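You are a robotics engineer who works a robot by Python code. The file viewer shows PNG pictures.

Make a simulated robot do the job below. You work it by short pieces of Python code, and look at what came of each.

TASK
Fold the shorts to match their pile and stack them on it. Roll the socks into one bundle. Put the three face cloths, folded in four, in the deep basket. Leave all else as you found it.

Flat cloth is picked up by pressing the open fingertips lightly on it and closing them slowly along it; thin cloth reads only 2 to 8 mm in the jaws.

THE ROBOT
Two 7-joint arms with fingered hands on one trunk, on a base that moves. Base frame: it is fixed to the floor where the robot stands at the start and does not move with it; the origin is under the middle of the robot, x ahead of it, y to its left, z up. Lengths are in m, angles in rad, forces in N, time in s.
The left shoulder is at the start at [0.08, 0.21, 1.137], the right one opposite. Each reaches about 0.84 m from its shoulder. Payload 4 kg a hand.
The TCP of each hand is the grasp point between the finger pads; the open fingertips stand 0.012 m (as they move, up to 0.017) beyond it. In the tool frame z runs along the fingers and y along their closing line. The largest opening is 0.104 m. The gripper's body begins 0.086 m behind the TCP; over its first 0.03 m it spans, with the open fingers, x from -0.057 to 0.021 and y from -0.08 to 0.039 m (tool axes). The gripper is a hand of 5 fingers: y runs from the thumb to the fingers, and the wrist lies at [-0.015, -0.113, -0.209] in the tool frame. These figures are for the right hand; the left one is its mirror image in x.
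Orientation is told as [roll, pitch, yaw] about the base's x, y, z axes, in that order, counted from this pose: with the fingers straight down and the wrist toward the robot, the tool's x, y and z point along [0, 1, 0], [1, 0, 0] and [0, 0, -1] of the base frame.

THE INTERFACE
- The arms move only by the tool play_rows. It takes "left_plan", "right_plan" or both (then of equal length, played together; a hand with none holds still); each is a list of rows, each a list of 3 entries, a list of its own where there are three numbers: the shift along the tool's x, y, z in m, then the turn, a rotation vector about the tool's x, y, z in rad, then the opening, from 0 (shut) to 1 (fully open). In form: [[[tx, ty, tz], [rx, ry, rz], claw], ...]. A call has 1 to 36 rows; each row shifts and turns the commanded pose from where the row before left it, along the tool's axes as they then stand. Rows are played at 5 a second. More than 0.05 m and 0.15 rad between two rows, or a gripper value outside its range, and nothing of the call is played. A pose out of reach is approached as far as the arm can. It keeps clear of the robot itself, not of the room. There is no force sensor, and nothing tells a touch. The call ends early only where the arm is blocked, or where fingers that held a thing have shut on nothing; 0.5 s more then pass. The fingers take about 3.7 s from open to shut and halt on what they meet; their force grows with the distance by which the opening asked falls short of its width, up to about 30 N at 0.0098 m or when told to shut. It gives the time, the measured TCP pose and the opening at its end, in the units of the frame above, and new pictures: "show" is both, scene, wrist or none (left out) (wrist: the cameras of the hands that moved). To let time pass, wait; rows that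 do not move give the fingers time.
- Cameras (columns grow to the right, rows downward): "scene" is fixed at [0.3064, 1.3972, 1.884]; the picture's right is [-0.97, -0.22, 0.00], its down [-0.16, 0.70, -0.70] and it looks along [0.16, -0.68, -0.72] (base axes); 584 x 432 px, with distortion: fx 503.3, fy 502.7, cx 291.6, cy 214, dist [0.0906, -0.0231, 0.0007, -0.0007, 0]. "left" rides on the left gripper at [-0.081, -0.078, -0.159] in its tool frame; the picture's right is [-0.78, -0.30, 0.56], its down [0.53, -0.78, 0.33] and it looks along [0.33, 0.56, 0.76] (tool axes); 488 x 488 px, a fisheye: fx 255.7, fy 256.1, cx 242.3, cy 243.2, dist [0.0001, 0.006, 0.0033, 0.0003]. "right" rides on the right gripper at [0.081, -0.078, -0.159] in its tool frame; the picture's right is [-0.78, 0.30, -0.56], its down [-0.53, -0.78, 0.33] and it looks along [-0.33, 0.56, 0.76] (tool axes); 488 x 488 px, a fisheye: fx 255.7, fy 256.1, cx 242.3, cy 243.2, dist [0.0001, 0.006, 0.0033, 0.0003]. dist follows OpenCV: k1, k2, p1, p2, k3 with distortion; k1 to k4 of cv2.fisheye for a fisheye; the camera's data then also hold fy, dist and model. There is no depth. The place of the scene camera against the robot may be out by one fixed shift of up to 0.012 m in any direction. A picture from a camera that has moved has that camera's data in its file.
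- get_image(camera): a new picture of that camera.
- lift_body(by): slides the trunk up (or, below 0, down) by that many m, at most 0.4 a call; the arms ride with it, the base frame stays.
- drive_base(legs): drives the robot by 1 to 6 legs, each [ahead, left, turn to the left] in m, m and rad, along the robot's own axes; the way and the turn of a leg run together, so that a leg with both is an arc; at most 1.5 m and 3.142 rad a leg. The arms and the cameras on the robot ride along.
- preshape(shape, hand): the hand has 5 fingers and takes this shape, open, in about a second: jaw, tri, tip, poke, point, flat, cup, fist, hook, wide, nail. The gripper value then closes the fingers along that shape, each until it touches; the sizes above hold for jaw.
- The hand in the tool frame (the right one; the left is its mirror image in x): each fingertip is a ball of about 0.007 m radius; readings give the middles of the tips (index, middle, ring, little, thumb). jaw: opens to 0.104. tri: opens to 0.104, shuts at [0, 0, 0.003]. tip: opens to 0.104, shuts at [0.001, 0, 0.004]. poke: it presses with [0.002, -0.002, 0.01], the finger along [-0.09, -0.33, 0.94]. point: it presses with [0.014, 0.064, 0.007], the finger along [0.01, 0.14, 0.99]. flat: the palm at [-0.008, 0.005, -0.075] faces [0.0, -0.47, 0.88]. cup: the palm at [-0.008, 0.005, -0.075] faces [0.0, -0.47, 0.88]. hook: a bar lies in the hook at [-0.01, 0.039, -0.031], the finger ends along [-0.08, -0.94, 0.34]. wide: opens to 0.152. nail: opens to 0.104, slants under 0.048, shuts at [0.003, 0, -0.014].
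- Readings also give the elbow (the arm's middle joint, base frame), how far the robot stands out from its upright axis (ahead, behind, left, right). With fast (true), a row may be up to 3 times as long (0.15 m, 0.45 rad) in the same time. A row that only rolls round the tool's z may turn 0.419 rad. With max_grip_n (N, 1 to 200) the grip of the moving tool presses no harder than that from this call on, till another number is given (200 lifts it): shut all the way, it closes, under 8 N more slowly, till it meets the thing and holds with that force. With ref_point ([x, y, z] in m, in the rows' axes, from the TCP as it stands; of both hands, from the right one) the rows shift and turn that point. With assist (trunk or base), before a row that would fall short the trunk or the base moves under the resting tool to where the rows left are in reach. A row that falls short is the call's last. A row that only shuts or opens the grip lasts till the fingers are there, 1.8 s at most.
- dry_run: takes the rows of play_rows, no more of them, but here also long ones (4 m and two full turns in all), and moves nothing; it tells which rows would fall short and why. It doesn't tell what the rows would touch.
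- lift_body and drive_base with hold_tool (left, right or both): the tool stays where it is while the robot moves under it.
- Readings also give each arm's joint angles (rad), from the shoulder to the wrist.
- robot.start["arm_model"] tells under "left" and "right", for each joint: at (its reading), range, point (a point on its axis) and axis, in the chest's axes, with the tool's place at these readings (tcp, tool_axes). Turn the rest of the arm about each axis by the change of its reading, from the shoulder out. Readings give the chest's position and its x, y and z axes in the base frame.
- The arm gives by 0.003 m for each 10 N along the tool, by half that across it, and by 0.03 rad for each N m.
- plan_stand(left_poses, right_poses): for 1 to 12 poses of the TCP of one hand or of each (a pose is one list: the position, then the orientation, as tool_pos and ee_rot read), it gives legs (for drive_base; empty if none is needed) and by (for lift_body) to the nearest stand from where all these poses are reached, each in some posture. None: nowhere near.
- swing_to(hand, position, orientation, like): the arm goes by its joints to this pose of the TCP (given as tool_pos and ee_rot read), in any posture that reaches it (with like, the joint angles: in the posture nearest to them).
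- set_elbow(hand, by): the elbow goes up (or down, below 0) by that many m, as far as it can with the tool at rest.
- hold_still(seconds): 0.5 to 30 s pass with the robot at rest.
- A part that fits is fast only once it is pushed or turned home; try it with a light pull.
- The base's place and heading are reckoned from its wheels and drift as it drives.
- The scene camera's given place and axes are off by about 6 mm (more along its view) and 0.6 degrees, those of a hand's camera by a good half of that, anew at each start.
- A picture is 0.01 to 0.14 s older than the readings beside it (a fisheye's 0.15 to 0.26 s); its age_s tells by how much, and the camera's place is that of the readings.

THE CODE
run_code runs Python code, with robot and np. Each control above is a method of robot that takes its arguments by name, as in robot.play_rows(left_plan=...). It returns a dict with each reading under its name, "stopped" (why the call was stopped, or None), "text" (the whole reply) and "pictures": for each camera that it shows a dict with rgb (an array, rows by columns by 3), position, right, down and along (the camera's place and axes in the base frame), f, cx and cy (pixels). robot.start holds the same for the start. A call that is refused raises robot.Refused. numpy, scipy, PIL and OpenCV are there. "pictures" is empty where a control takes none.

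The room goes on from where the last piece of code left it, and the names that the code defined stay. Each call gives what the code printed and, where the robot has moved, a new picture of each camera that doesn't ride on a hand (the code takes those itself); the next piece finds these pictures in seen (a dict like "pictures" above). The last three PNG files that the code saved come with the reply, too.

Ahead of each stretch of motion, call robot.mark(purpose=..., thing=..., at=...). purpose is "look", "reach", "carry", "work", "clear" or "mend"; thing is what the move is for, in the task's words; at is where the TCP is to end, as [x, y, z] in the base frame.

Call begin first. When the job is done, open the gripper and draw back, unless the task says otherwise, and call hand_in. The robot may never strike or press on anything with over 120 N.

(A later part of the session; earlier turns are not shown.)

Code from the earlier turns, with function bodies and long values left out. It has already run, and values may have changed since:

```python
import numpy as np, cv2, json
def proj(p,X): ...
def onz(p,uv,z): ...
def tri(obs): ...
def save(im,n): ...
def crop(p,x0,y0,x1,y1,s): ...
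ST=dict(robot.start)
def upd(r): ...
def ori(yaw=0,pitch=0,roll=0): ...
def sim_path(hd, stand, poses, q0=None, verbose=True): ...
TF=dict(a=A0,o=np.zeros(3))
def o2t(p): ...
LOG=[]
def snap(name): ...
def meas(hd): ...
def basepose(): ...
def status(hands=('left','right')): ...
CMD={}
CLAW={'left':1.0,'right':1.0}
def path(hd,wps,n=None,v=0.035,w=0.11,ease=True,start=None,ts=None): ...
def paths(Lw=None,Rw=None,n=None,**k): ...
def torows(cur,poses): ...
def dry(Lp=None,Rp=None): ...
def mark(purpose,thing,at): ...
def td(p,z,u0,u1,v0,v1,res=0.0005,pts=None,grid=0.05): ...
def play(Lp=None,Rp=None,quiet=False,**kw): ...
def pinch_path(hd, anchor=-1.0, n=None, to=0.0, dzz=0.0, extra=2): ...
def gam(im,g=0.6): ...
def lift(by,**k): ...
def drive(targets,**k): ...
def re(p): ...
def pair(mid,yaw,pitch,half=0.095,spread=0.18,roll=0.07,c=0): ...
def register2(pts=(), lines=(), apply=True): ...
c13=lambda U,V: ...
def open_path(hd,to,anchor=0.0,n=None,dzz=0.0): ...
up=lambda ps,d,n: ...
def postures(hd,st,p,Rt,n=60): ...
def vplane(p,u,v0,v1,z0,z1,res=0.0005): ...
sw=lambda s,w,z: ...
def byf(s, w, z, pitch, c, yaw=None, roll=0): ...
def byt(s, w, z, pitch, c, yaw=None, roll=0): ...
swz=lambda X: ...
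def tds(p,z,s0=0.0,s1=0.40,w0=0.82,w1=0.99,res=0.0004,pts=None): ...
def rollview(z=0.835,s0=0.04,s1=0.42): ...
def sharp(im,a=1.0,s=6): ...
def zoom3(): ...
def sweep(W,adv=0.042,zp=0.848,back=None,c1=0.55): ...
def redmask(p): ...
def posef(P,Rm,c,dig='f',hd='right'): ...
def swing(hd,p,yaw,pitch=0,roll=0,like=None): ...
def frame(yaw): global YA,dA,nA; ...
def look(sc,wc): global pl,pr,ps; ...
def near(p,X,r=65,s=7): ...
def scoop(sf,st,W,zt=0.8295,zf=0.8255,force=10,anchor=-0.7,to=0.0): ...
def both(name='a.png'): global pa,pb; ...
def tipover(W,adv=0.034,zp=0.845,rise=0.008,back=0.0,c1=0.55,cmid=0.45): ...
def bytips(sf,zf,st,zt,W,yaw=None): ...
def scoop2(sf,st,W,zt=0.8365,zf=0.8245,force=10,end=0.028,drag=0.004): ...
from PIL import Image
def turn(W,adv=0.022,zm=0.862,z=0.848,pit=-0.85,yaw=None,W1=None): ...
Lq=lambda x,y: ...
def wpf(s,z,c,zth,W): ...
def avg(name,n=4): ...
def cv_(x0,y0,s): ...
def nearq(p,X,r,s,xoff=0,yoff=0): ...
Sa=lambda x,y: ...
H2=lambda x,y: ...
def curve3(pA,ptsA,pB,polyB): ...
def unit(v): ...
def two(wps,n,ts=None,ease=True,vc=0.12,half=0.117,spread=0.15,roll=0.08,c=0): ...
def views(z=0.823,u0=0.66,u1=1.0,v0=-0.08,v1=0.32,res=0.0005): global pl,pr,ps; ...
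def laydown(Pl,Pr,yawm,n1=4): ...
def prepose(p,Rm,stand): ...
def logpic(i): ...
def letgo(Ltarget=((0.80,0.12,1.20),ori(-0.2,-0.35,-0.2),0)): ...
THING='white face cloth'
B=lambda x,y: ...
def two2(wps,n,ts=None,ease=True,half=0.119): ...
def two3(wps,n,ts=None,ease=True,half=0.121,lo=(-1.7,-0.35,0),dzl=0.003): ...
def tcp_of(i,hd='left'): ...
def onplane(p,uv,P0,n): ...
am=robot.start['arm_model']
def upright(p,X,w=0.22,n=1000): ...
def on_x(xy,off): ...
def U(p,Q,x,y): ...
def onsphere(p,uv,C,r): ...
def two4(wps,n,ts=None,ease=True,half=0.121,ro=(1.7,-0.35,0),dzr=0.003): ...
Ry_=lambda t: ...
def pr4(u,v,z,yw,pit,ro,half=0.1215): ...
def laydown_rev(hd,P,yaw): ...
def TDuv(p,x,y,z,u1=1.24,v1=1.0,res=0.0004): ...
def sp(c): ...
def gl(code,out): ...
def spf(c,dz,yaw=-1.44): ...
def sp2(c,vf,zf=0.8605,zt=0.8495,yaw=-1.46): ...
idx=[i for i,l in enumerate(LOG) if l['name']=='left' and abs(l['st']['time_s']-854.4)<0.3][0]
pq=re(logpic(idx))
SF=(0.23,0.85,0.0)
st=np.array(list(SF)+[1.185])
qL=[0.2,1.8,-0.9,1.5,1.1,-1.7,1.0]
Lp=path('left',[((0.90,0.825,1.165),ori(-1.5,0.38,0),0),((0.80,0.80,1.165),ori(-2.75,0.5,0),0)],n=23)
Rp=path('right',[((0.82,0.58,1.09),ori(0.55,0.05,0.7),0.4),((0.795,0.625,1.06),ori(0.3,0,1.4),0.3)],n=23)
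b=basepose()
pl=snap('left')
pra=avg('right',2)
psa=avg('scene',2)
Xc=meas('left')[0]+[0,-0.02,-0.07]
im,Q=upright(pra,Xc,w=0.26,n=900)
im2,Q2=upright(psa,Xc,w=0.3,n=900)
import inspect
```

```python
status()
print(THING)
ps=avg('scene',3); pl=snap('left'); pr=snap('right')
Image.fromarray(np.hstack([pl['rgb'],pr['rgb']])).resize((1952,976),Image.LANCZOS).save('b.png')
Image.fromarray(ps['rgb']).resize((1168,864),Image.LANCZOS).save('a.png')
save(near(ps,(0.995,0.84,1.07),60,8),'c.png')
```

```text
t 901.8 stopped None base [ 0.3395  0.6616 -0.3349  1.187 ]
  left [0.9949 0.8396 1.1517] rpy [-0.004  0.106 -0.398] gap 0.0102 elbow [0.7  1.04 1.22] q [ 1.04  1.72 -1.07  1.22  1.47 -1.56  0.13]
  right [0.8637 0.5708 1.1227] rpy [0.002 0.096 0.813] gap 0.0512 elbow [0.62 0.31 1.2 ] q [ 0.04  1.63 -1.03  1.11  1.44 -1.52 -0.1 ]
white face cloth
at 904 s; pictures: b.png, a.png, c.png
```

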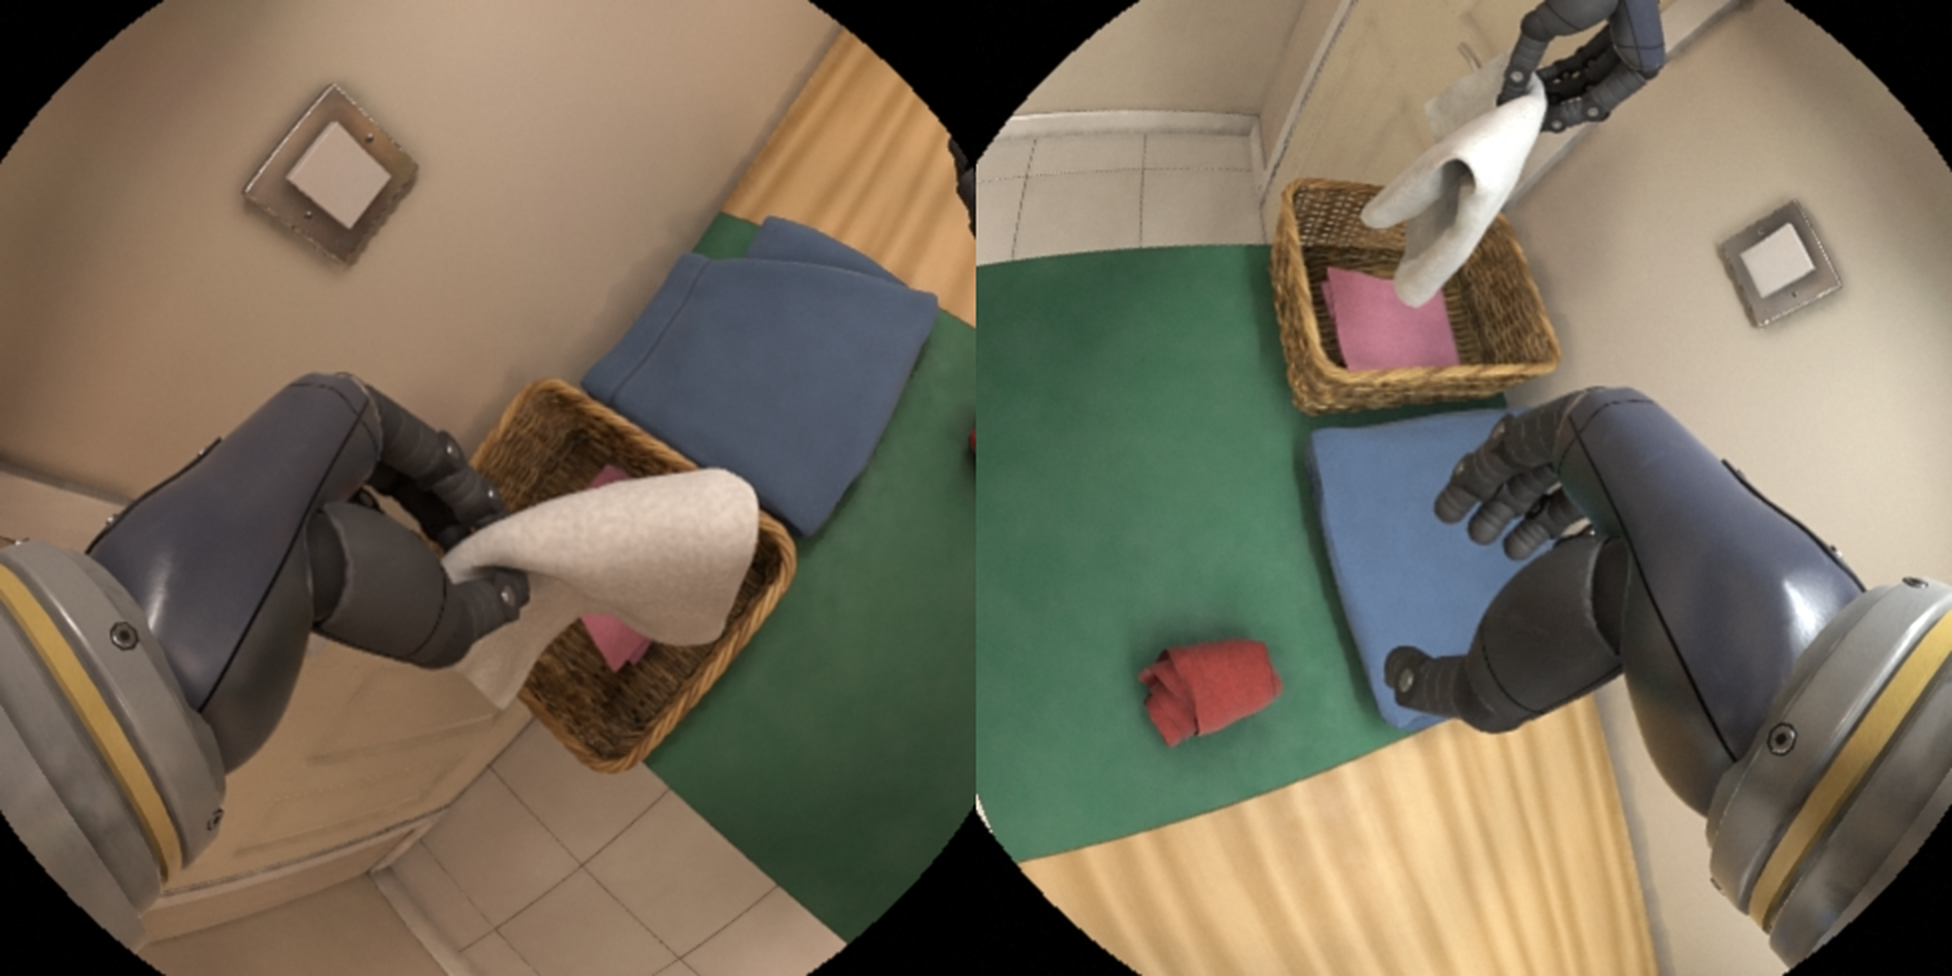

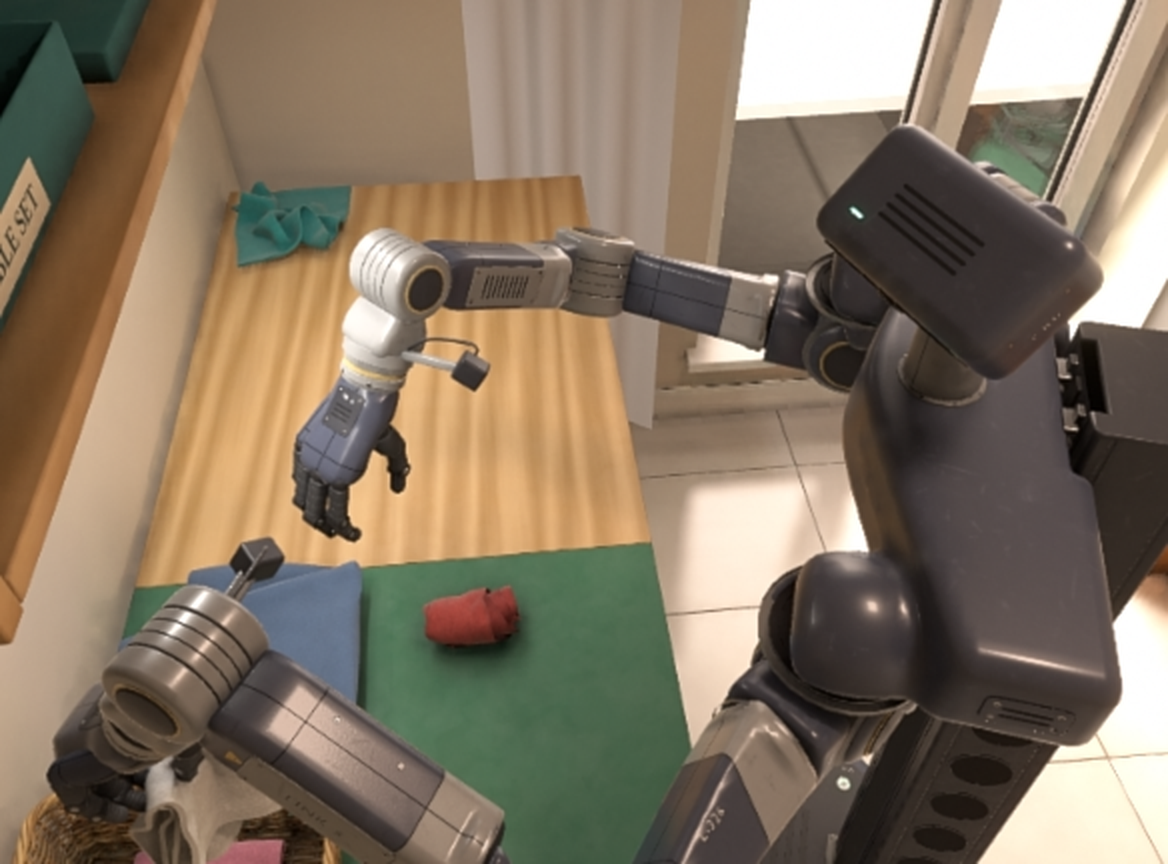

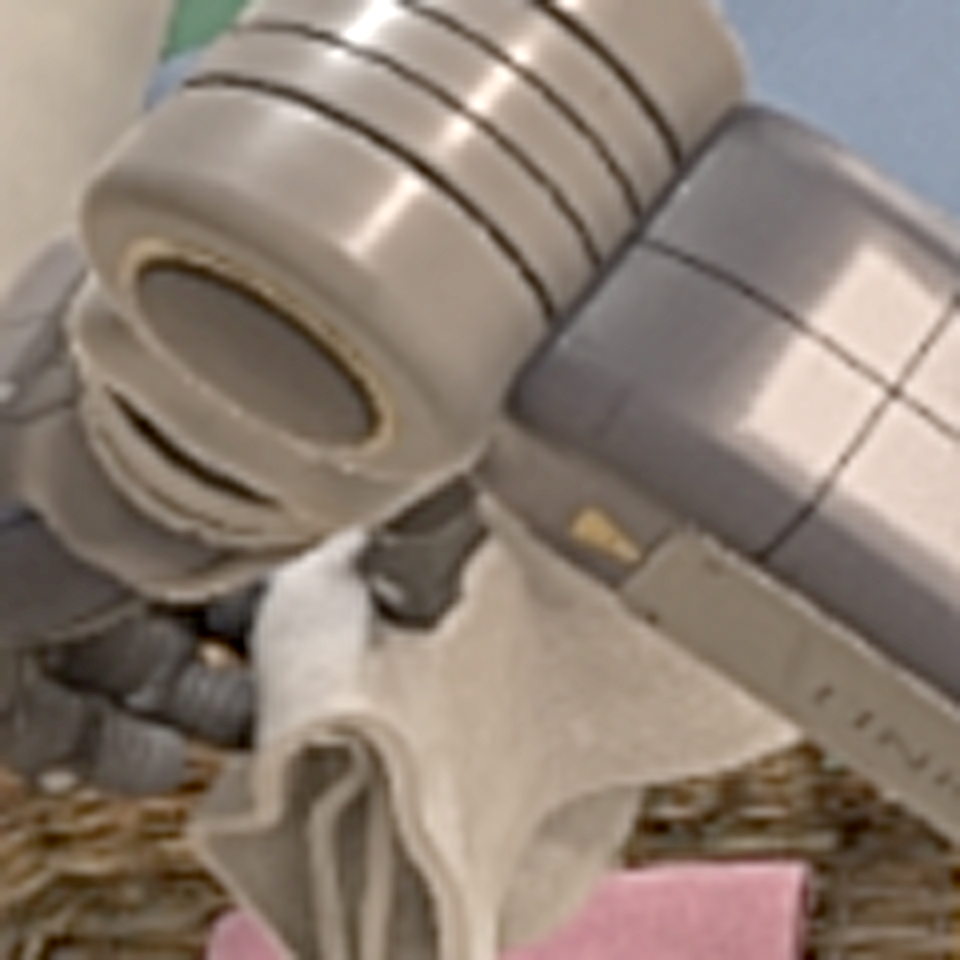

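```python
pl=avg('left',3); pr=avg('right',3)
X0=np.array([0.97,0.88,1.09])
ims=[];QQ=[]
for p in (ps,pl,pr):
    im,Q=upright(p,X0,0.30,660); ims.append(sharp(gam(im,0.7),0.8,4)); QQ.append(Q)
save(np.hstack(ims),'a.png')
print([k for k in ST.keys()])
for k in ST:
    if 'stand' in k or 'trunk' in k: print(k,ST[k])
print(TF, o2t if 'o2t' in globals() else None)
print(np.round(o2t([0,0,0]),3))
```

```text
['stopped', 'text', 'time_s', 'left_tool_pos', 'left_ee_rot', 'left_finger_gap', 'left_shape', 'left_fingertips', 'left_joint angles', 'left_elbow', 'right_tool_pos', 'right_ee_rot', 'right_finger_gap', 'right_shape', 'right_fingertips', 'right_joint angles', 'right_elbow', 'trunk travel left (down, up)', 'robot x, y, heading', 'stands out', 'chest position', 'chest axes', 'pictures', 'arm_model', "left joints allow a turn about the tool's z of", "right joints allow a turn about the tool's z of", 'cut short', 'stopped in row 5 (right hand)']
trunk travel left (down, up) [-0.56, 0.28]
stands out [0.62, 0.27, 0.54, 0.31]
{'a': np.float64(0.32291317394949975), 'o': array([ 0.0045, -0.0104,  0.    ])} <function o2t at 0x7f312e3c80e0>
[-0.001  0.011  0.   ]
at 904 s; pictures: a.png
```

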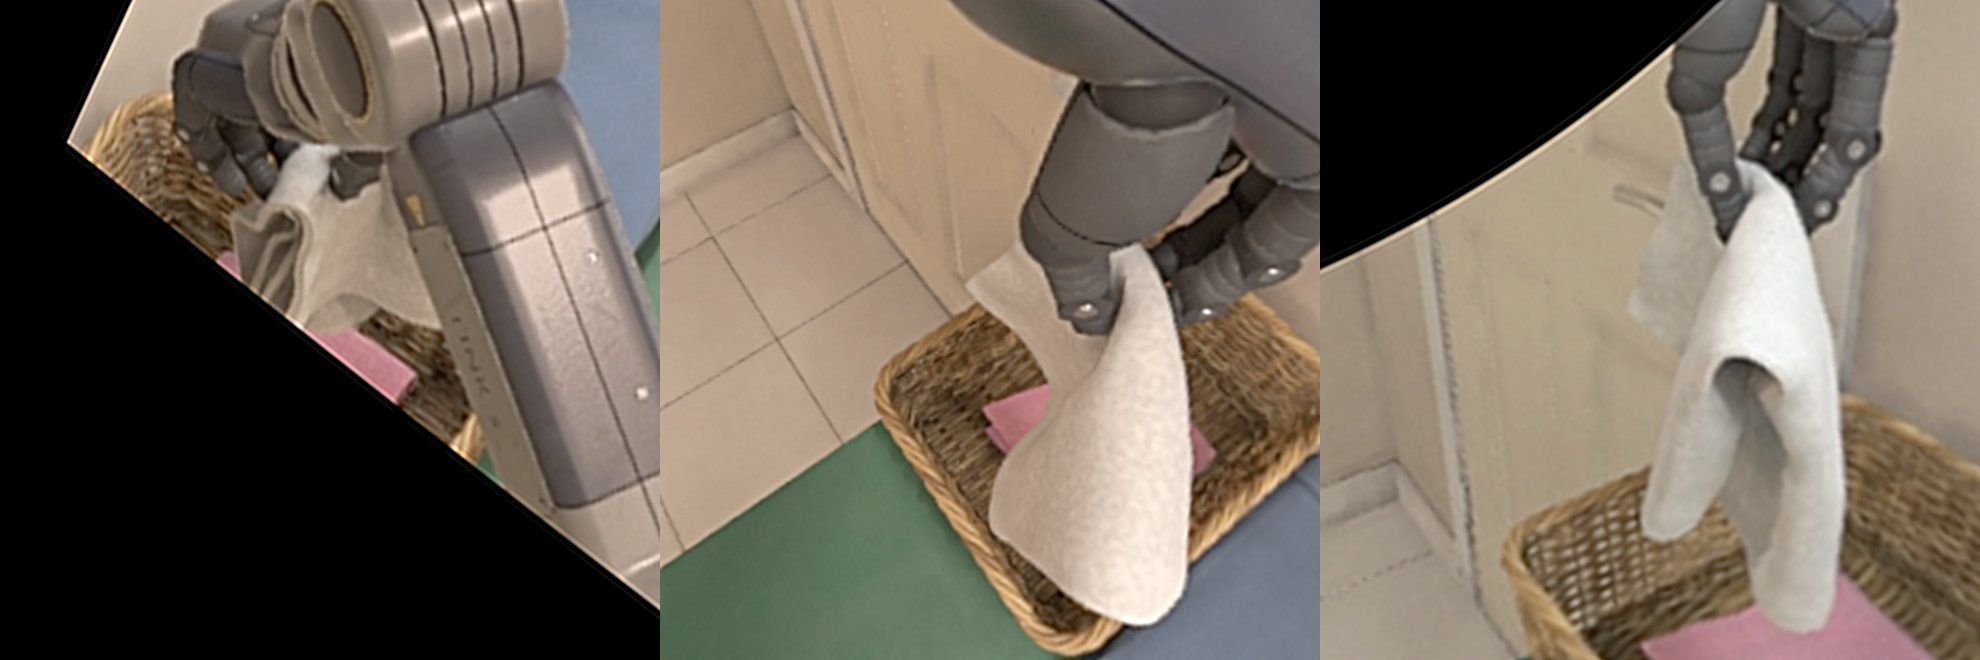

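```python
print(tri([(ps,U(ps,QQ[0],446,329)),(pl,U(pl,QQ[1],308,283)),(pr,U(pr,QQ[2],308,312))]))
print('top of edge',tri([(pl,U(pl,QQ[1],358,243)),(pr,U(pr,QQ[2],356,165))]))
print('closed T',tri([(pl,U(pl,QQ[1],335,515)),(pr,U(pr,QQ[2],338,538))]))
print('closed F',tri([(pl,U(pl,QQ[1],530,500)),(pr,U(pr,QQ[2],478,628))]))
print('arch',tri([(pl,U(pl,QQ[1],480,622)),(pr,U(pr,QQ[2],420,358))]))
```

```text
(array([0.9424, 0.8694, 1.1237]), [0.0238, 0.0267, 0.0132])
top of edge (array([0.9733, 0.8678, 1.1702]), [0.0009, 0.0009])
closed T (array([0.9302, 0.8187, 1.0315]), [0.0016, 0.0016])
closed F (array([1.0041, 0.7742, 0.9873]), [0.0242, 0.0242])
arch (array([0.9312, 0.7653, 1.1442]), [0.0047, 0.0047])
at 904 s; pictures: none, as the robot has not moved
```

```python
Xc,e=tri([(pl,U(pl,QQ[1],308,283)),(pr,U(pr,QQ[2],308,312))]); print(Xc,e)
pts=[Xc,np.array([0.9733,0.8678,1.1702]),np.array([0.9302,0.8187,1.0315]),CMD['left'][0]]
im=sharp(gam(crop(ps,30,340,170,432,10),0.7),0.8,12).copy()
for i,X in enumerate(pts):
    uv=np.array(proj(ps,np.array(X)[None]))[0]; q=(int((uv[0]-30+0.5)*10),int((uv[1]-340+0.5)*10)); cv2.circle(im,q,8,(255,0,0),2); cv2.putText(im,str(i),q,0,1,(255,255,0),2)
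save(im,'a.png')
```

```text
[0.9775 0.909  1.0847] [0.0004, 0.0004]
at 904 s; pictures: a.png
```

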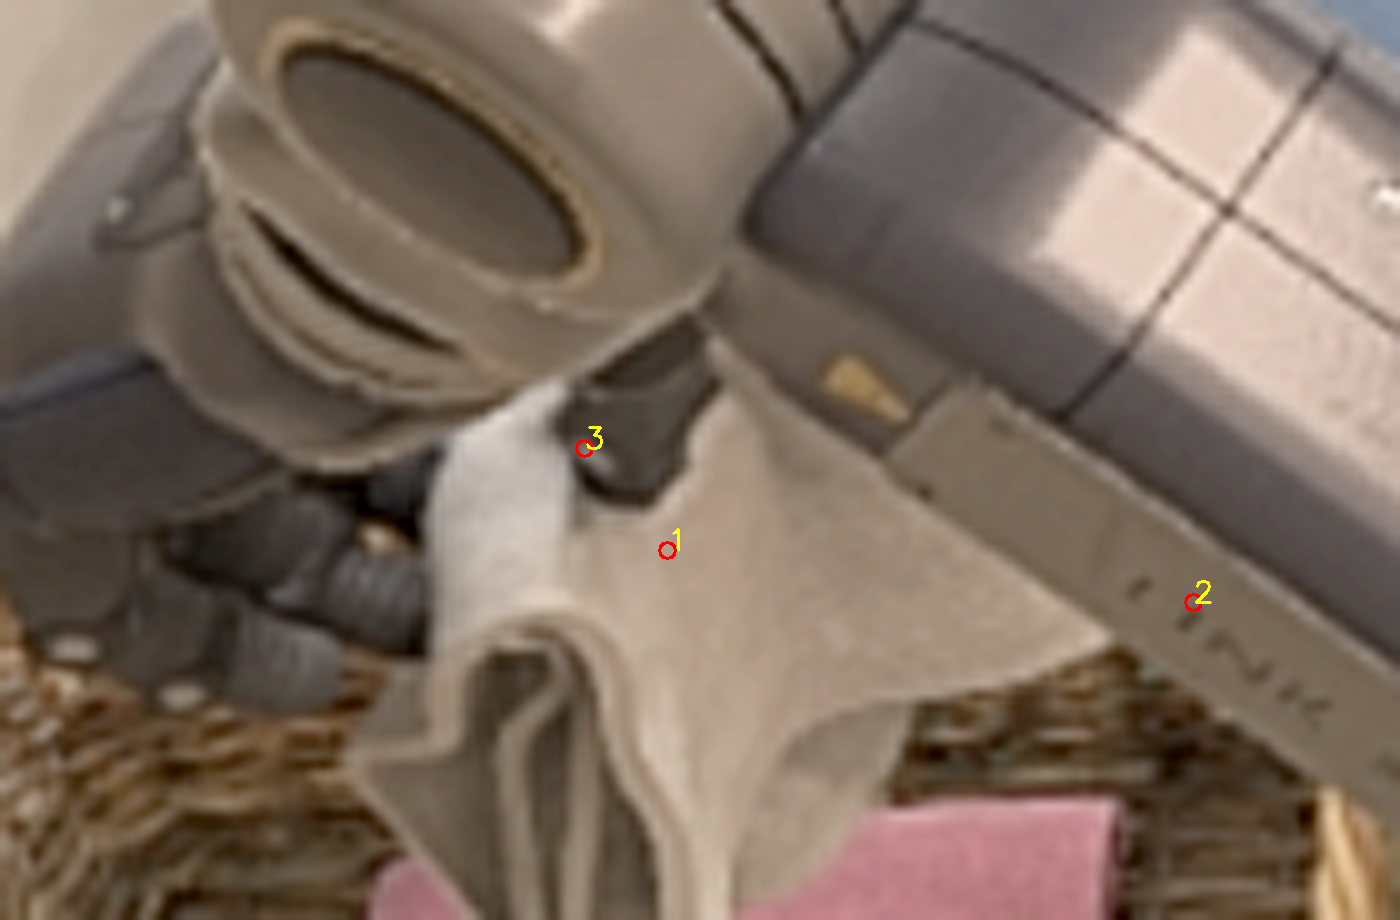

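```python
def fold_poses(vc=0.8515):
    L=[];R=[]
    for (u,z,pit) in [(0.58,1.12,-0.1),(0.505,1.03,0.0),(0.62,0.99,0.2),(0.755,0.91,0.35),(0.665,0.93,0.0),(0.58,0.90,-0.25),(0.54,0.845,-0.35)]:
        a,b=pair((u,vc,z),0,pit,half=0.1215,spread=0.15,roll=0.06); L.append(a[:2]); R.append(b[:2])
    L+=[((0.56,1.02,0.88),ori(-0.8,-0.6)),((0.587,0.978,0.825),ori(-1.57,-0.7)),((0.587,0.93,0.90),ori(-1.57,-0.3)),((0.587,0.85,0.935),ori(-1.57,0.0)),((0.587,0.727,0.85),ori(-1.57,0.26))]
    R+=[((0.50,0.66,0.90),ori(0.3,-0.5)),((0.54,0.765,0.828),ori(0.2,-0.7))]
    return L,R
Lq,Rq=fold_poses()
for st in [(0.06,0.85,0,1.14),(0.08,0.85,0,1.19),(0.04,0.85,0,1.10)]:
    print('STAND',st)
    sim_path('left',st,Lq); sim_path('right',st,Rq)
```

```text
STAND (0.06, 0.85, 0, 1.14)
left [0.58  0.973 1.12 ] err 0.000 0.00 q [ 0.76  1.79 -1.09  1.72  1.34 -1.47  0.86] elbow [0.34 1.27 1.2 ]
left [0.505 0.973 1.03 ] err 0.000 0.00 q [ 0.86  1.66 -1.21  2.04  1.29 -1.48  1.05] elbow [0.32 1.3  1.16]
left [0.62  0.973 0.99 ] err 0.000 0.00 q [ 0.6   1.62 -1.35  1.43  1.35 -1.41  0.71] elbow [0.38 1.24 1.15]
left [0.755 0.973 0.91 ] err 0.000 0.00 q [ 0.05  1.55 -1.38  0.28  1.41 -1.3   0.1 ] elbow [0.44 1.09 1.13]
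left [0.665 0.973 0.93 ] err 0.000 0.00 q [ 0.63  1.48 -1.48  1.46  1.09 -1.12  0.77] elbow [0.37 1.25 1.11]
left [0.58  0.973 0.9  ] err 0.000 0.00 q [ 0.91  1.29 -1.67  1.98  0.52 -1.06  1.14] elbow [0.3  1.3  1.06]
left [0.54  0.973 0.845] err 0.000 0.00 q [ 1.09  1.05 -1.93  2.07  0.06 -0.99  1.24] elbow [0.24 1.3  1.  ]
left [0.56 1.02 0.88] err 0.000 0.00 q [ 1.29  1.43 -2.05  1.78  0.17  0.23  1.07] elbow [0.2  1.35 1.11]
left [0.587 0.978 0.825] err 0.000 0.00 q [ 0.69  1.29 -2.04  0.81 -0.    1.33  1.07] elbow [0.35 1.26 1.07]
left [0.587 0.93  0.9  ] err 0.000 0.00 q [ 0.62  1.7  -2.07  1.21 -0.17  0.95  1.49] elbow [0.37 1.24 1.19]
left [0.587 0.85  0.935] err 0.000 0.00 q [ 0.3   1.92 -2.12  1.2  -0.37  0.89  1.94] elbow [0.4  1.16 1.25]
left [0.587 0.727 0.85 ] err 0.000 0.00 q [-0.24  1.71 -2.26  0.76 -0.63  0.95  2.27] elbow [0.43 1.   1.19]
right [0.58 0.73 1.12] err 0.000 0.00 q [ 0.65  1.66 -0.97  1.71  1.2  -1.63  0.83] elbow [0.37 0.44 1.16]
right [0.505 0.73  1.03 ] err 0.000 0.00 q [ 0.78  1.53 -1.13  2.04  1.19 -1.62  1.03] elbow [0.34 0.42 1.12]
right [0.62 0.73 0.99] err 0.000 0.00 q [ 0.56  1.54 -1.26  1.43  1.25 -1.5   0.7 ] elbow [0.38 0.46 1.12]
right [0.755 0.73  0.91 ] err 0.000 0.00 q [ 0.03  1.54 -1.28  0.27  1.31 -1.32  0.11] elbow [0.44 0.61 1.12]
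right [0.665 0.73  0.93 ] err 0.000 0.00 q [ 0.6   1.4  -1.39  1.46  1.01 -1.2   0.74] elbow [0.37 0.46 1.09]
right [0.58 0.73 0.9 ] err 0.000 0.00 q [ 0.89  1.2  -1.6   1.98  0.5  -1.13  1.06] elbow [0.3  0.41 1.03]
right [0.54  0.73  0.845] err 0.000 0.00 q [ 1.09  0.96 -1.89  2.07  0.06 -1.02  1.15] elbow [0.24 0.41 0.97]
right [0.5  0.66 0.9 ] err 0.000 0.00 q [ 1.55  1.22 -2.03  2.28  0.07 -0.62  1.08] elbow [0.13 0.35 1.05]
right [0.54  0.765 0.828] err 0.000 0.00 q [ 1.46  0.55 -2.26  1.96 -0.78 -0.72  1.28] elbow [0.14 0.47 0.89]
STAND (0.08, 0.85, 0, 1.19)
left [0.58  0.973 1.12 ] err 0.000 0.00 q [ 0.81  1.7  -1.17  1.88  1.25 -1.42  0.95] elbow [0.35 1.29 1.22]
left [0.505 0.973 1.03 ] err 0.000 0.00 q [ 0.9   1.56 -1.35  2.16  1.14 -1.42  1.13] elbow [0.33 1.31 1.18]
left [0.62  0.973 0.99 ] err 0.000 0.00 q [ 0.65  1.53 -1.44  1.55  1.26 -1.34  0.78] elbow [0.38 1.26 1.18]
left [0.755 0.973 0.91 ] err 0.000 0.00 q [ 0.16  1.45 -1.43  0.51  1.38 -1.23  0.23] elbow [0.45 1.13 1.15]
left [0.665 0.973 0.93 ] err 0.000 0.00 q [ 0.67  1.38 -1.57  1.53  0.96 -1.06  0.84] elbow [0.38 1.26 1.14]
left [0.58  0.973 0.9  ] err 0.000 0.00 q [ 0.97  1.15 -1.81  1.99  0.32 -1.02  1.18] elbow [0.3  1.3  1.07]
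left [0.54  0.973 0.845] err 0.000 0.00 q [ 1.21  0.92 -2.11  2.02 -0.15 -0.91  1.28] elbow [0.23 1.29 1.02]
left [0.56 1.02 0.88] err 0.000 0.00 q [ 1.39  1.22 -2.08  1.74 -0.2   0.25  1.22] elbow [0.19 1.34 1.1 ]
left [0.587 0.978 0.825] err 0.000 0.00 q [ 0.73  1.11 -1.88  0.76 -0.25  1.34  1.06] elbow [0.35 1.25 1.06]
left [0.587 0.93  0.9  ] err 0.000 0.00 q [ 0.69  1.51 -1.96  1.25 -0.43  0.9   1.54] elbow [0.38 1.26 1.18]
left [0.587 0.85  0.935] err 0.000 0.00 q [ 0.35  1.79 -2.06  1.29 -0.57  0.79  2.02] elbow [0.43 1.17 1.26]
left [0.587 0.727 0.85 ] err 0.000 0.00 q [-0.22  1.61 -2.22  0.83 -0.76  0.85  2.32] elbow [0.45 1.01 1.22]
right [0.58 0.73 1.12] err 0.000 0.00 q [ 0.71  1.54 -1.05  1.88  1.11 -1.6   0.9 ] elbow [0.38 0.43 1.17]
right [0.505 0.73  1.03 ] err 0.000 0.00 q [ 0.82  1.41 -1.26  2.16  1.04 -1.58  1.08] elbow [0.34 0.41 1.14]
right [0.62 0.73 0.99] err 0.000 0.00 q [ 0.61  1.43 -1.33  1.55  1.16 -1.44  0.76] elbow [0.39 0.45 1.14]
right [0.755 0.73  0.91 ] err 0.000 0.00 q [ 0.14  1.42 -1.32  0.51  1.27 -1.26  0.23] elbow [0.45 0.58 1.14]
right [0.665 0.73  0.93 ] err 0.000 0.00 q [ 0.65  1.29 -1.47  1.53  0.89 -1.14  0.8 ] elbow [0.38 0.45 1.1 ]
right [0.58 0.73 0.9 ] err 0.000 0.00 q [ 0.97  1.04 -1.74  1.99  0.3  -1.07  1.07] elbow [0.29 0.41 1.04]
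right [0.54  0.73  0.845] err 0.000 0.00 q [ 1.23  0.84 -2.08  2.02 -0.15 -0.92  1.18] elbow [0.22 0.42 1.  ]
right [0.5  0.66 0.9 ] err 0.000 0.00 q [ 1.65  1.15 -2.26  2.23 -0.29 -0.53  1.26] elbow [0.12 0.36 1.08]
right [0.54  0.765 0.828] err 0.000 0.00 q [ 1.57  0.56 -2.45  1.85 -1.06 -0.7   1.55] elbow [0.15 0.47 0.94]
STAND (0.04, 0.85, 0, 1.1)
left [0.58  0.973 1.12 ] err 0.000 0.00 q [ 0.7   1.86 -1.05  1.56  1.39 -1.5   0.77] elbow [0.33 1.26 1.18]
left [0.505 0.973 1.03 ] err 0.000 0.00 q [ 0.82  1.73 -1.13  1.91  1.37 -1.52  0.98] elbow [0.31 1.29 1.14]
left [0.62  0.973 0.99 ] err 0.000 0.00 q [ 0.54  1.68 -1.3   1.3   1.39 -1.47  0.63] elbow [0.36 1.23 1.13]
left [0.755 0.973 0.91 ] err 0.007 0.02 q [-0.05  1.63 -1.34  0.06  1.41 -1.34 -0.01] elbow [0.42 1.06 1.12]
left [0.665 0.973 0.93 ] err 0.000 0.00 q [ 0.58  1.54 -1.4   1.36  1.16 -1.18  0.68] elbow [0.36 1.24 1.09]
left [0.58  0.973 0.9  ] err 0.000 0.00 q [ 0.86  1.38 -1.55  1.93  0.68 -1.09  1.08] elbow [0.3  1.29 1.05]
left [0.54  0.973 0.845] err 0.000 0.00 q [ 1.01  1.15 -1.78  2.07  0.25 -1.04  1.2 ] elbow [0.25 1.3  0.98]
left [0.56 1.02 0.88] err 0.000 0.00 q [ 1.2   1.62 -2.04  1.77  0.51  0.26  0.92] elbow [0.21 1.34 1.12]
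left [0.587 0.978 0.825] err 0.000 0.00 q [ 0.63  1.42 -2.18  0.79  0.2   1.36  1.07] elbow [0.35 1.25 1.07]
left [0.587 0.93  0.9  ] err 0.000 0.00 q [ 0.55  1.82 -2.15  1.12 -0.    1.04  1.46] elbow [0.35 1.22 1.19]
left [0.587 0.85  0.935] err 0.000 0.00 q [ 0.25  1.99 -2.17  1.08 -0.27  1.    1.91] elbow [0.38 1.14 1.23]
left [0.587 0.727 0.85 ] err 0.000 0.00 q [-0.27  1.74 -2.27  0.64 -0.58  1.07  2.22] elbow [0.4  0.99 1.17]
right [0.58 0.73 1.12] err 0.000 0.00 q [ 0.6   1.75 -0.94  1.55  1.24 -1.65  0.75] elbow [0.35 0.46 1.14]
right [0.505 0.73  1.03 ] err 0.000 0.00 q [ 0.73  1.62 -1.05  1.91  1.27 -1.65  0.96] elbow [0.33 0.42 1.1 ]
right [0.62 0.73 0.99] err 0.000 0.00 q [ 0.5   1.62 -1.21  1.29  1.29 -1.54  0.63] elbow [0.37 0.48 1.11]
right [0.755 0.73  0.91 ] err 0.007 0.02 q [-0.07  1.63 -1.26  0.06  1.31 -1.34  0.01] elbow [0.42 0.64 1.11]
right [0.665 0.73  0.93 ] err 0.000 0.00 q [ 0.55  1.48 -1.32  1.35  1.09 -1.24  0.67] elbow [0.36 0.47 1.07]
right [0.58 0.73 0.9 ] err 0.000 0.00 q [ 0.83  1.3  -1.49  1.92  0.65 -1.16  1.02] elbow [0.3  0.41 1.02]
right [0.54  0.73  0.845] err 0.000 0.00 q [ 0.99  1.08 -1.73  2.07  0.23 -1.08  1.13] elbow [0.25 0.4  0.96]
right [0.5  0.66 0.9 ] err 0.000 0.00 q [ 1.47  1.27 -1.81  2.28  0.35 -0.7   0.95] elbow [0.13 0.35 1.01]
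right [0.54  0.765 0.828] err 0.000 0.00 q [ 1.28  0.58 -2.02  2.02 -0.57 -0.79  1.11] elbow [0.15 0.47 0.85]
at 904 s; pictures: none, as the robot has not moved
```

```python
print({h:np.round(am[h]['range'],2).tolist() for h in am})
def dryat(stand,L=None,R=None,dz=0):
    kw={}
    n=max(len(L or []),len(R or []))
    for hd,S in(('left',L),('right',R)):
        if S:
            S=list(S)+[S[-1]]*(n-len(S)); ps_=[]
            for s in S:
                q,Rm=prepose(s[0],s[1],stand); ps_.append((q+[0,0,dz],Rm,CLAW[hd]))
            kw[hd+'_plan']=torows(CMD[hd],ps_)
    t=robot.dry_run(**kw)['text']; print('DRY:',' | '.join(l for l in t.split('\n') if 'fingertips' not in l))
for st in [(0.08,0.85,0),(0.05,0.85,0)]:
    print(st)
    dryat(st,Lq,Rq[:7]+[((0.55,0.55,0.95),ori(0.5,0.0))])
    dryat(st,Lq[:7]+[((0.60,1.05,0.95),ori(-0.5,0.0))],Rq)
    dryat(st,Lq+[((0.54,0.775,0.90),ori(-0.9,-0.2)),((0.50,0.79,0.84),ori(-0.5,-0.6)),((0.54,0.775,0.825),ori(-0.5,-0.65))],Rq[:7]+[((0.60,0.50,1.0),ori(0.5,0.0))])
```

```text
{'left': [[-1.87, 1.87], [-1.15, 2.16], [-2.57, 2.57], [0.03, 2.57], [-2.86, 2.86], [-2.01, 2.01], [-3.0, 3.0]], 'right': [[-1.87, 1.87], [-1.15, 2.16], [-2.57, 2.57], [0.03, 2.57], [-2.86, 2.86], [-2.01, 2.01], [-3.0, 3.0]]}
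(0.08, 0.85, 0)
DRY: every row is in reach
DRY: every row is in reach
DRY: every row is in reach
(0.05, 0.85, 0)
DRY: every row is in reach
DRY: every row is in reach
DRY: every row is in reach
at 904 s; pictures: scene
```

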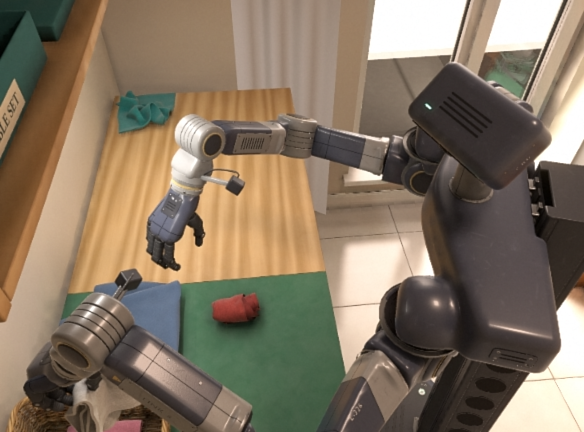

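```python
ids=[i for i,l in enumerate(LOG) if l['name']=='scene']
p0=logpic(ids[0]); p1=logpic(ids[len(ids)//3])
print(onz(ps,(583,295),0.0),onz(ps,(583,295),0.3),onz(ps,(583,431),0.0),onz(ps,(400,431),0.0))
ims=[]
for p in (p0,p1):
    im=np.array(Image.fromarray(p['rgb']).resize((1168,864),Image.LANCZOS))
    for z,col in((0,(255,0,0)),(0.3,(255,255,0))):
        for a in np.linspace(0,2*np.pi,60):
            X=np.array([0.08+0.33*np.cos(a),0.85+0.33*np.sin(a),z]); uv=np.array(proj(p,X[None]))[0]*2
            cv2.circle(im,(int(uv[0]),int(uv[1])),3,col,-1)
    ims.append(im)
save(ims[0],'a.png'); save(ims[1],'b.png')
```

```text
[[-0.707   0.0374  0.    ]] [[-0.4776  0.2265  0.3   ]] [[-0.4015  0.5971  0.    ]] [[0.2506 0.542  0.    ]]
at 904 s; pictures: a.png, b.png
```

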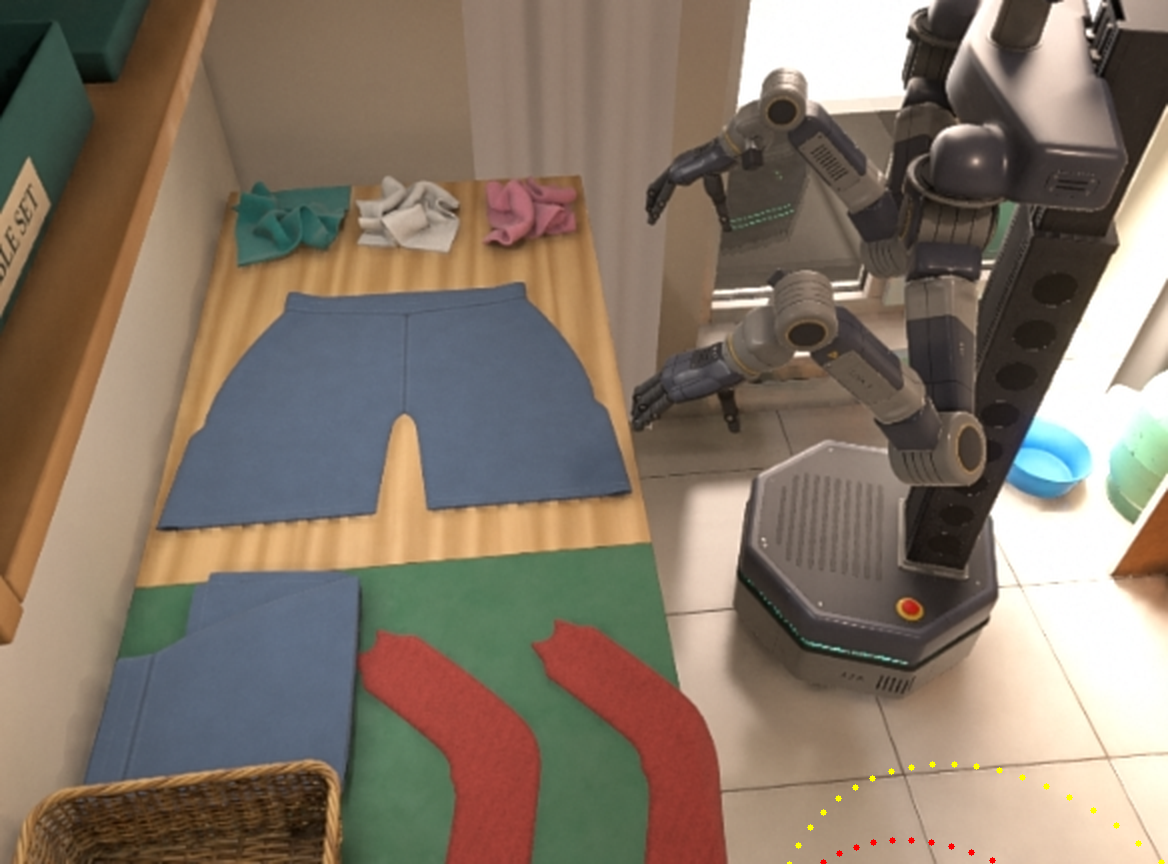

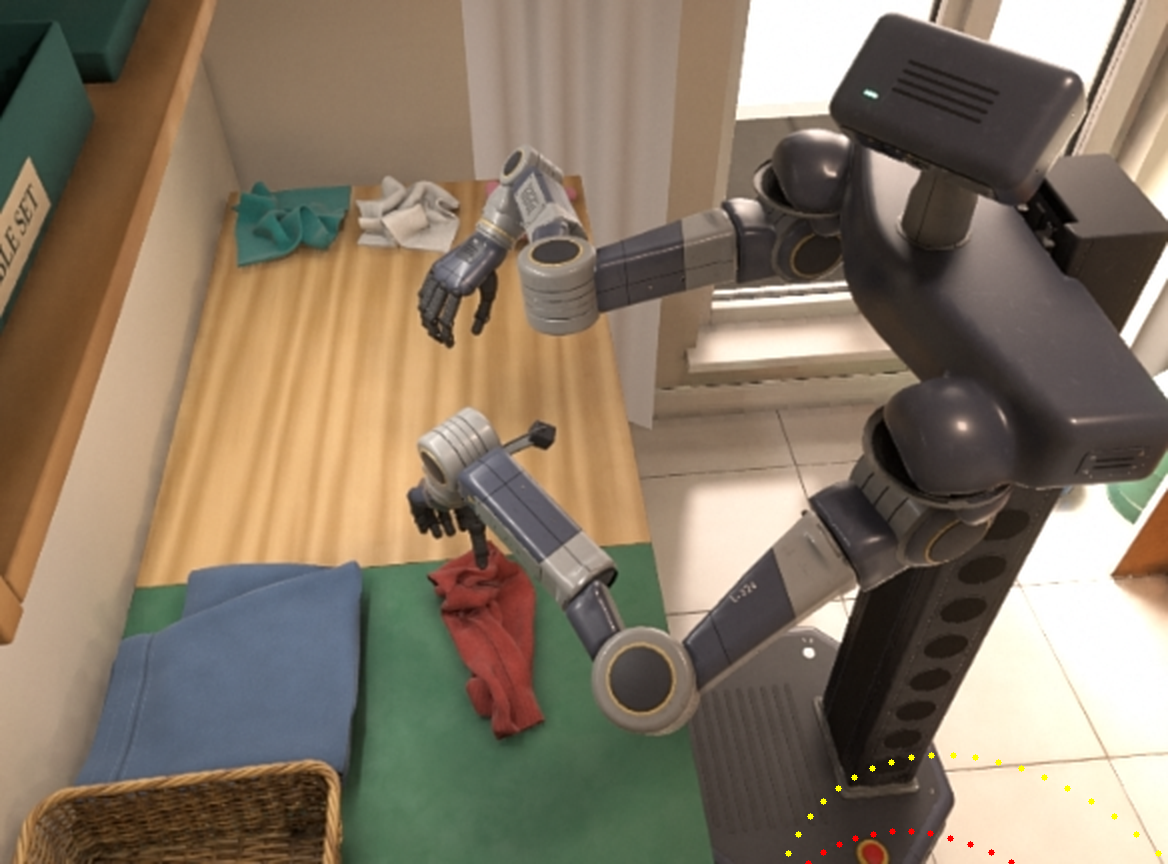

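```python
X=np.array([-0.12,1.0,0.1]); c=[]
for i,l in enumerate(LOG):
    if l['name']=='scene': continue
    p=logpic(i); d=X-p['position']; d/=np.linalg.norm(d); a=np.arccos(d@np.array(p['along']))
    c.append((a,i))
c.sort(); print([(round(a,2),i) for a,i in c[:30]])
sel=[]
for a,i in c:
    if all(np.linalg.norm(logpic(i)['position']-logpic(j)['position'])>0.05 for j in sel): sel.append(i)
    if len(sel)==6: break
ims=[]
for i in sel:
    p=logpic(i); im=np.array(Image.fromarray(p['rgb']).resize((650,650)))
    for a in np.linspace(0,2*np.pi,60):
        Xx=np.array([0.08+0.33*np.cos(a),0.85+0.33*np.sin(a),0]); uv=np.array(proj(p,Xx[None]))[0]*650/488
        cv2.circle(im,(int(uv[0]),int(uv[1])),2,(255,0,0),-1)
    ims.append(im)
save(np.vstack([np.hstack(ims[:3]),np.hstack(ims[3:])]),'a.png'); print(sel)
```

```text
[(np.float64(0.63), 589), (np.float64(0.73), 416), (np.float64(0.78), 570), (np.float64(0.79), 561), (np.float64(0.82), 453), (np.float64(0.84), 494), (np.float64(0.85), 602), (np.float64(0.85), 395), (np.float64(0.85), 604), (np.float64(0.86), 397), (np.float64(0.87), 567), (np.float64(0.88), 501), (np.float64(0.88), 489), (np.float64(0.88), 490), (np.float64(0.88), 491), (np.float64(0.88), 492), (np.float64(0.88), 422), (np.float64(0.89), 481), (np.float64(0.9), 240), (np.float64(0.9), 420), (np.float64(0.91), 455), (np.float64(0.91), 454), (np.float64(0.92), 573), (np.float64(0.94), 557), (np.float64(0.94), 547), (np.float64(0.94), 555), (np.float64(0.95), 529), (np.float64(0.95), 530), (np.float64(0.95), 531), (np.float64(0.95), 576)]
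[589, 416, 570, 561, 453, 494]
at 904 s; pictures: a.png
```

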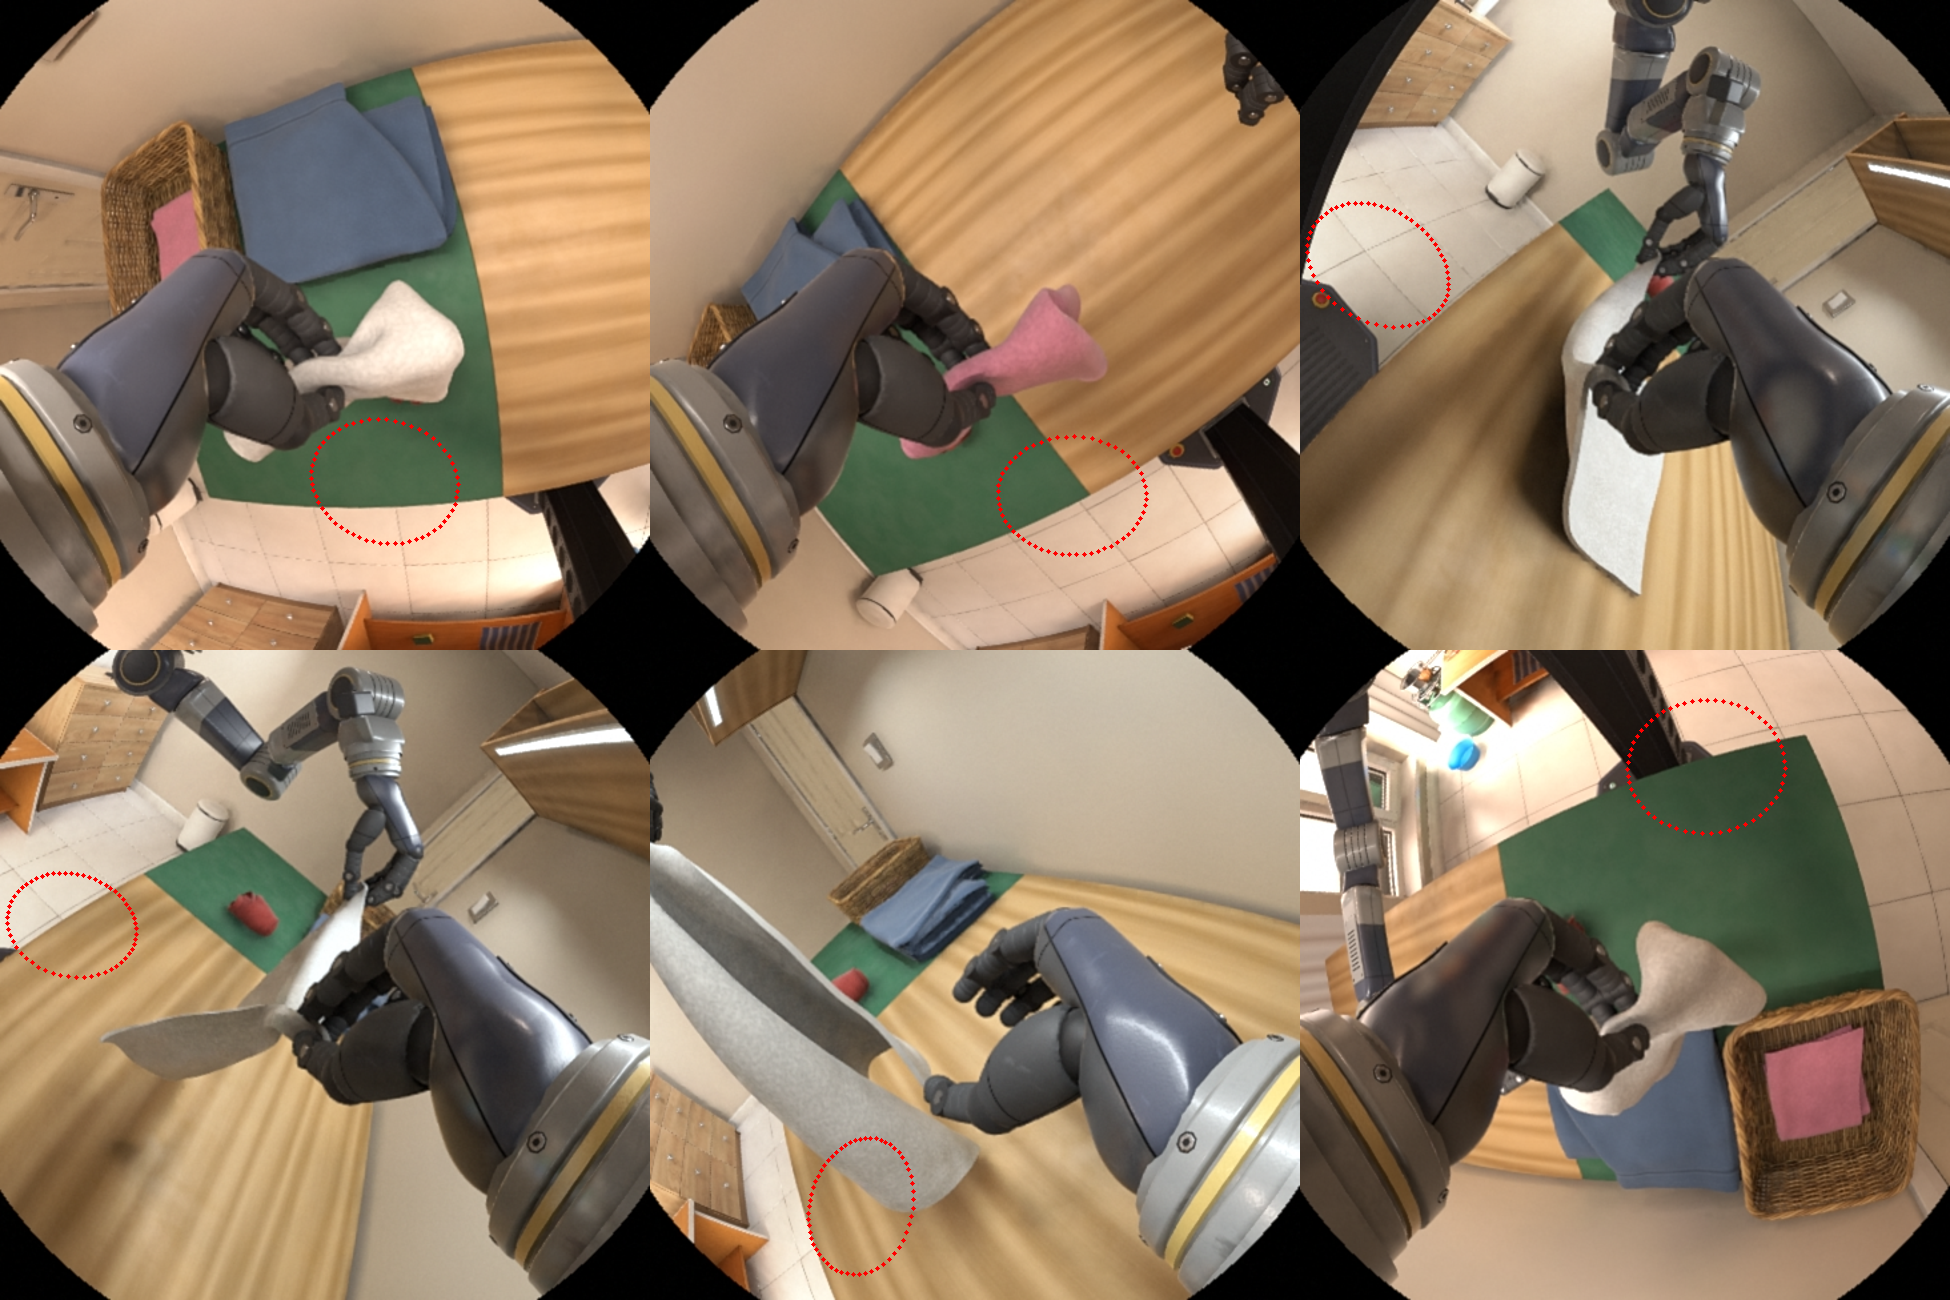

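```python
SF2=(0.08,0.85,0.0)
Lp=path('left',[((0.90,0.76,1.135),ori(-1.4,0.45),0),((0.85,0.715,1.12),ori(-2.80,0.52),0)],n=26)
Rp=path('right',[((0.845,0.52,1.035),ori(0.34,0,1.5),0.3)],n=26)
if dry(Lp,Rp):
    mark('mend','white face cloth',(0.85,0.715,1.12))
    play(Lp,Rp,max_grip_n=12); upd(robot.hold_still(seconds=1.0))
    ps=avg('scene',3); pl=avg('left',2); pr=avg('right',3)
    X0=np.array([0.86,0.68,1.05]); ims=[];QQ=[]
    for p in (ps,pl,pr):
        im,Q=upright(p,X0,0.28,660); ims.append(sharp(gam(im,0.7),0.8,4)); QQ.append(Q)
    save(np.hstack(ims),'a.png')
```

```text
DRY: every row is in reach
l t=909.0 p [0.8498 0.7138 1.1219] d(mm) [-0.2 -1.2  1.9] dR [0.001 0.003 0.003] gap 0.0106 tipz [1.1049 1.106  1.1113 1.1214 1.1174] elb [0.75 0.96 1.24]
r t=909.0 p [0.8423 0.5207 1.0375] d(mm) [-2.7  0.7  2.5] dR [0.005 0.004 0.002] gap 0.0304 tipz [1.0367 1.0195 1.0034 0.988  1.0303] elb [0.51 0.3  0.97]
at 910 s; pictures: scene, a.png
```

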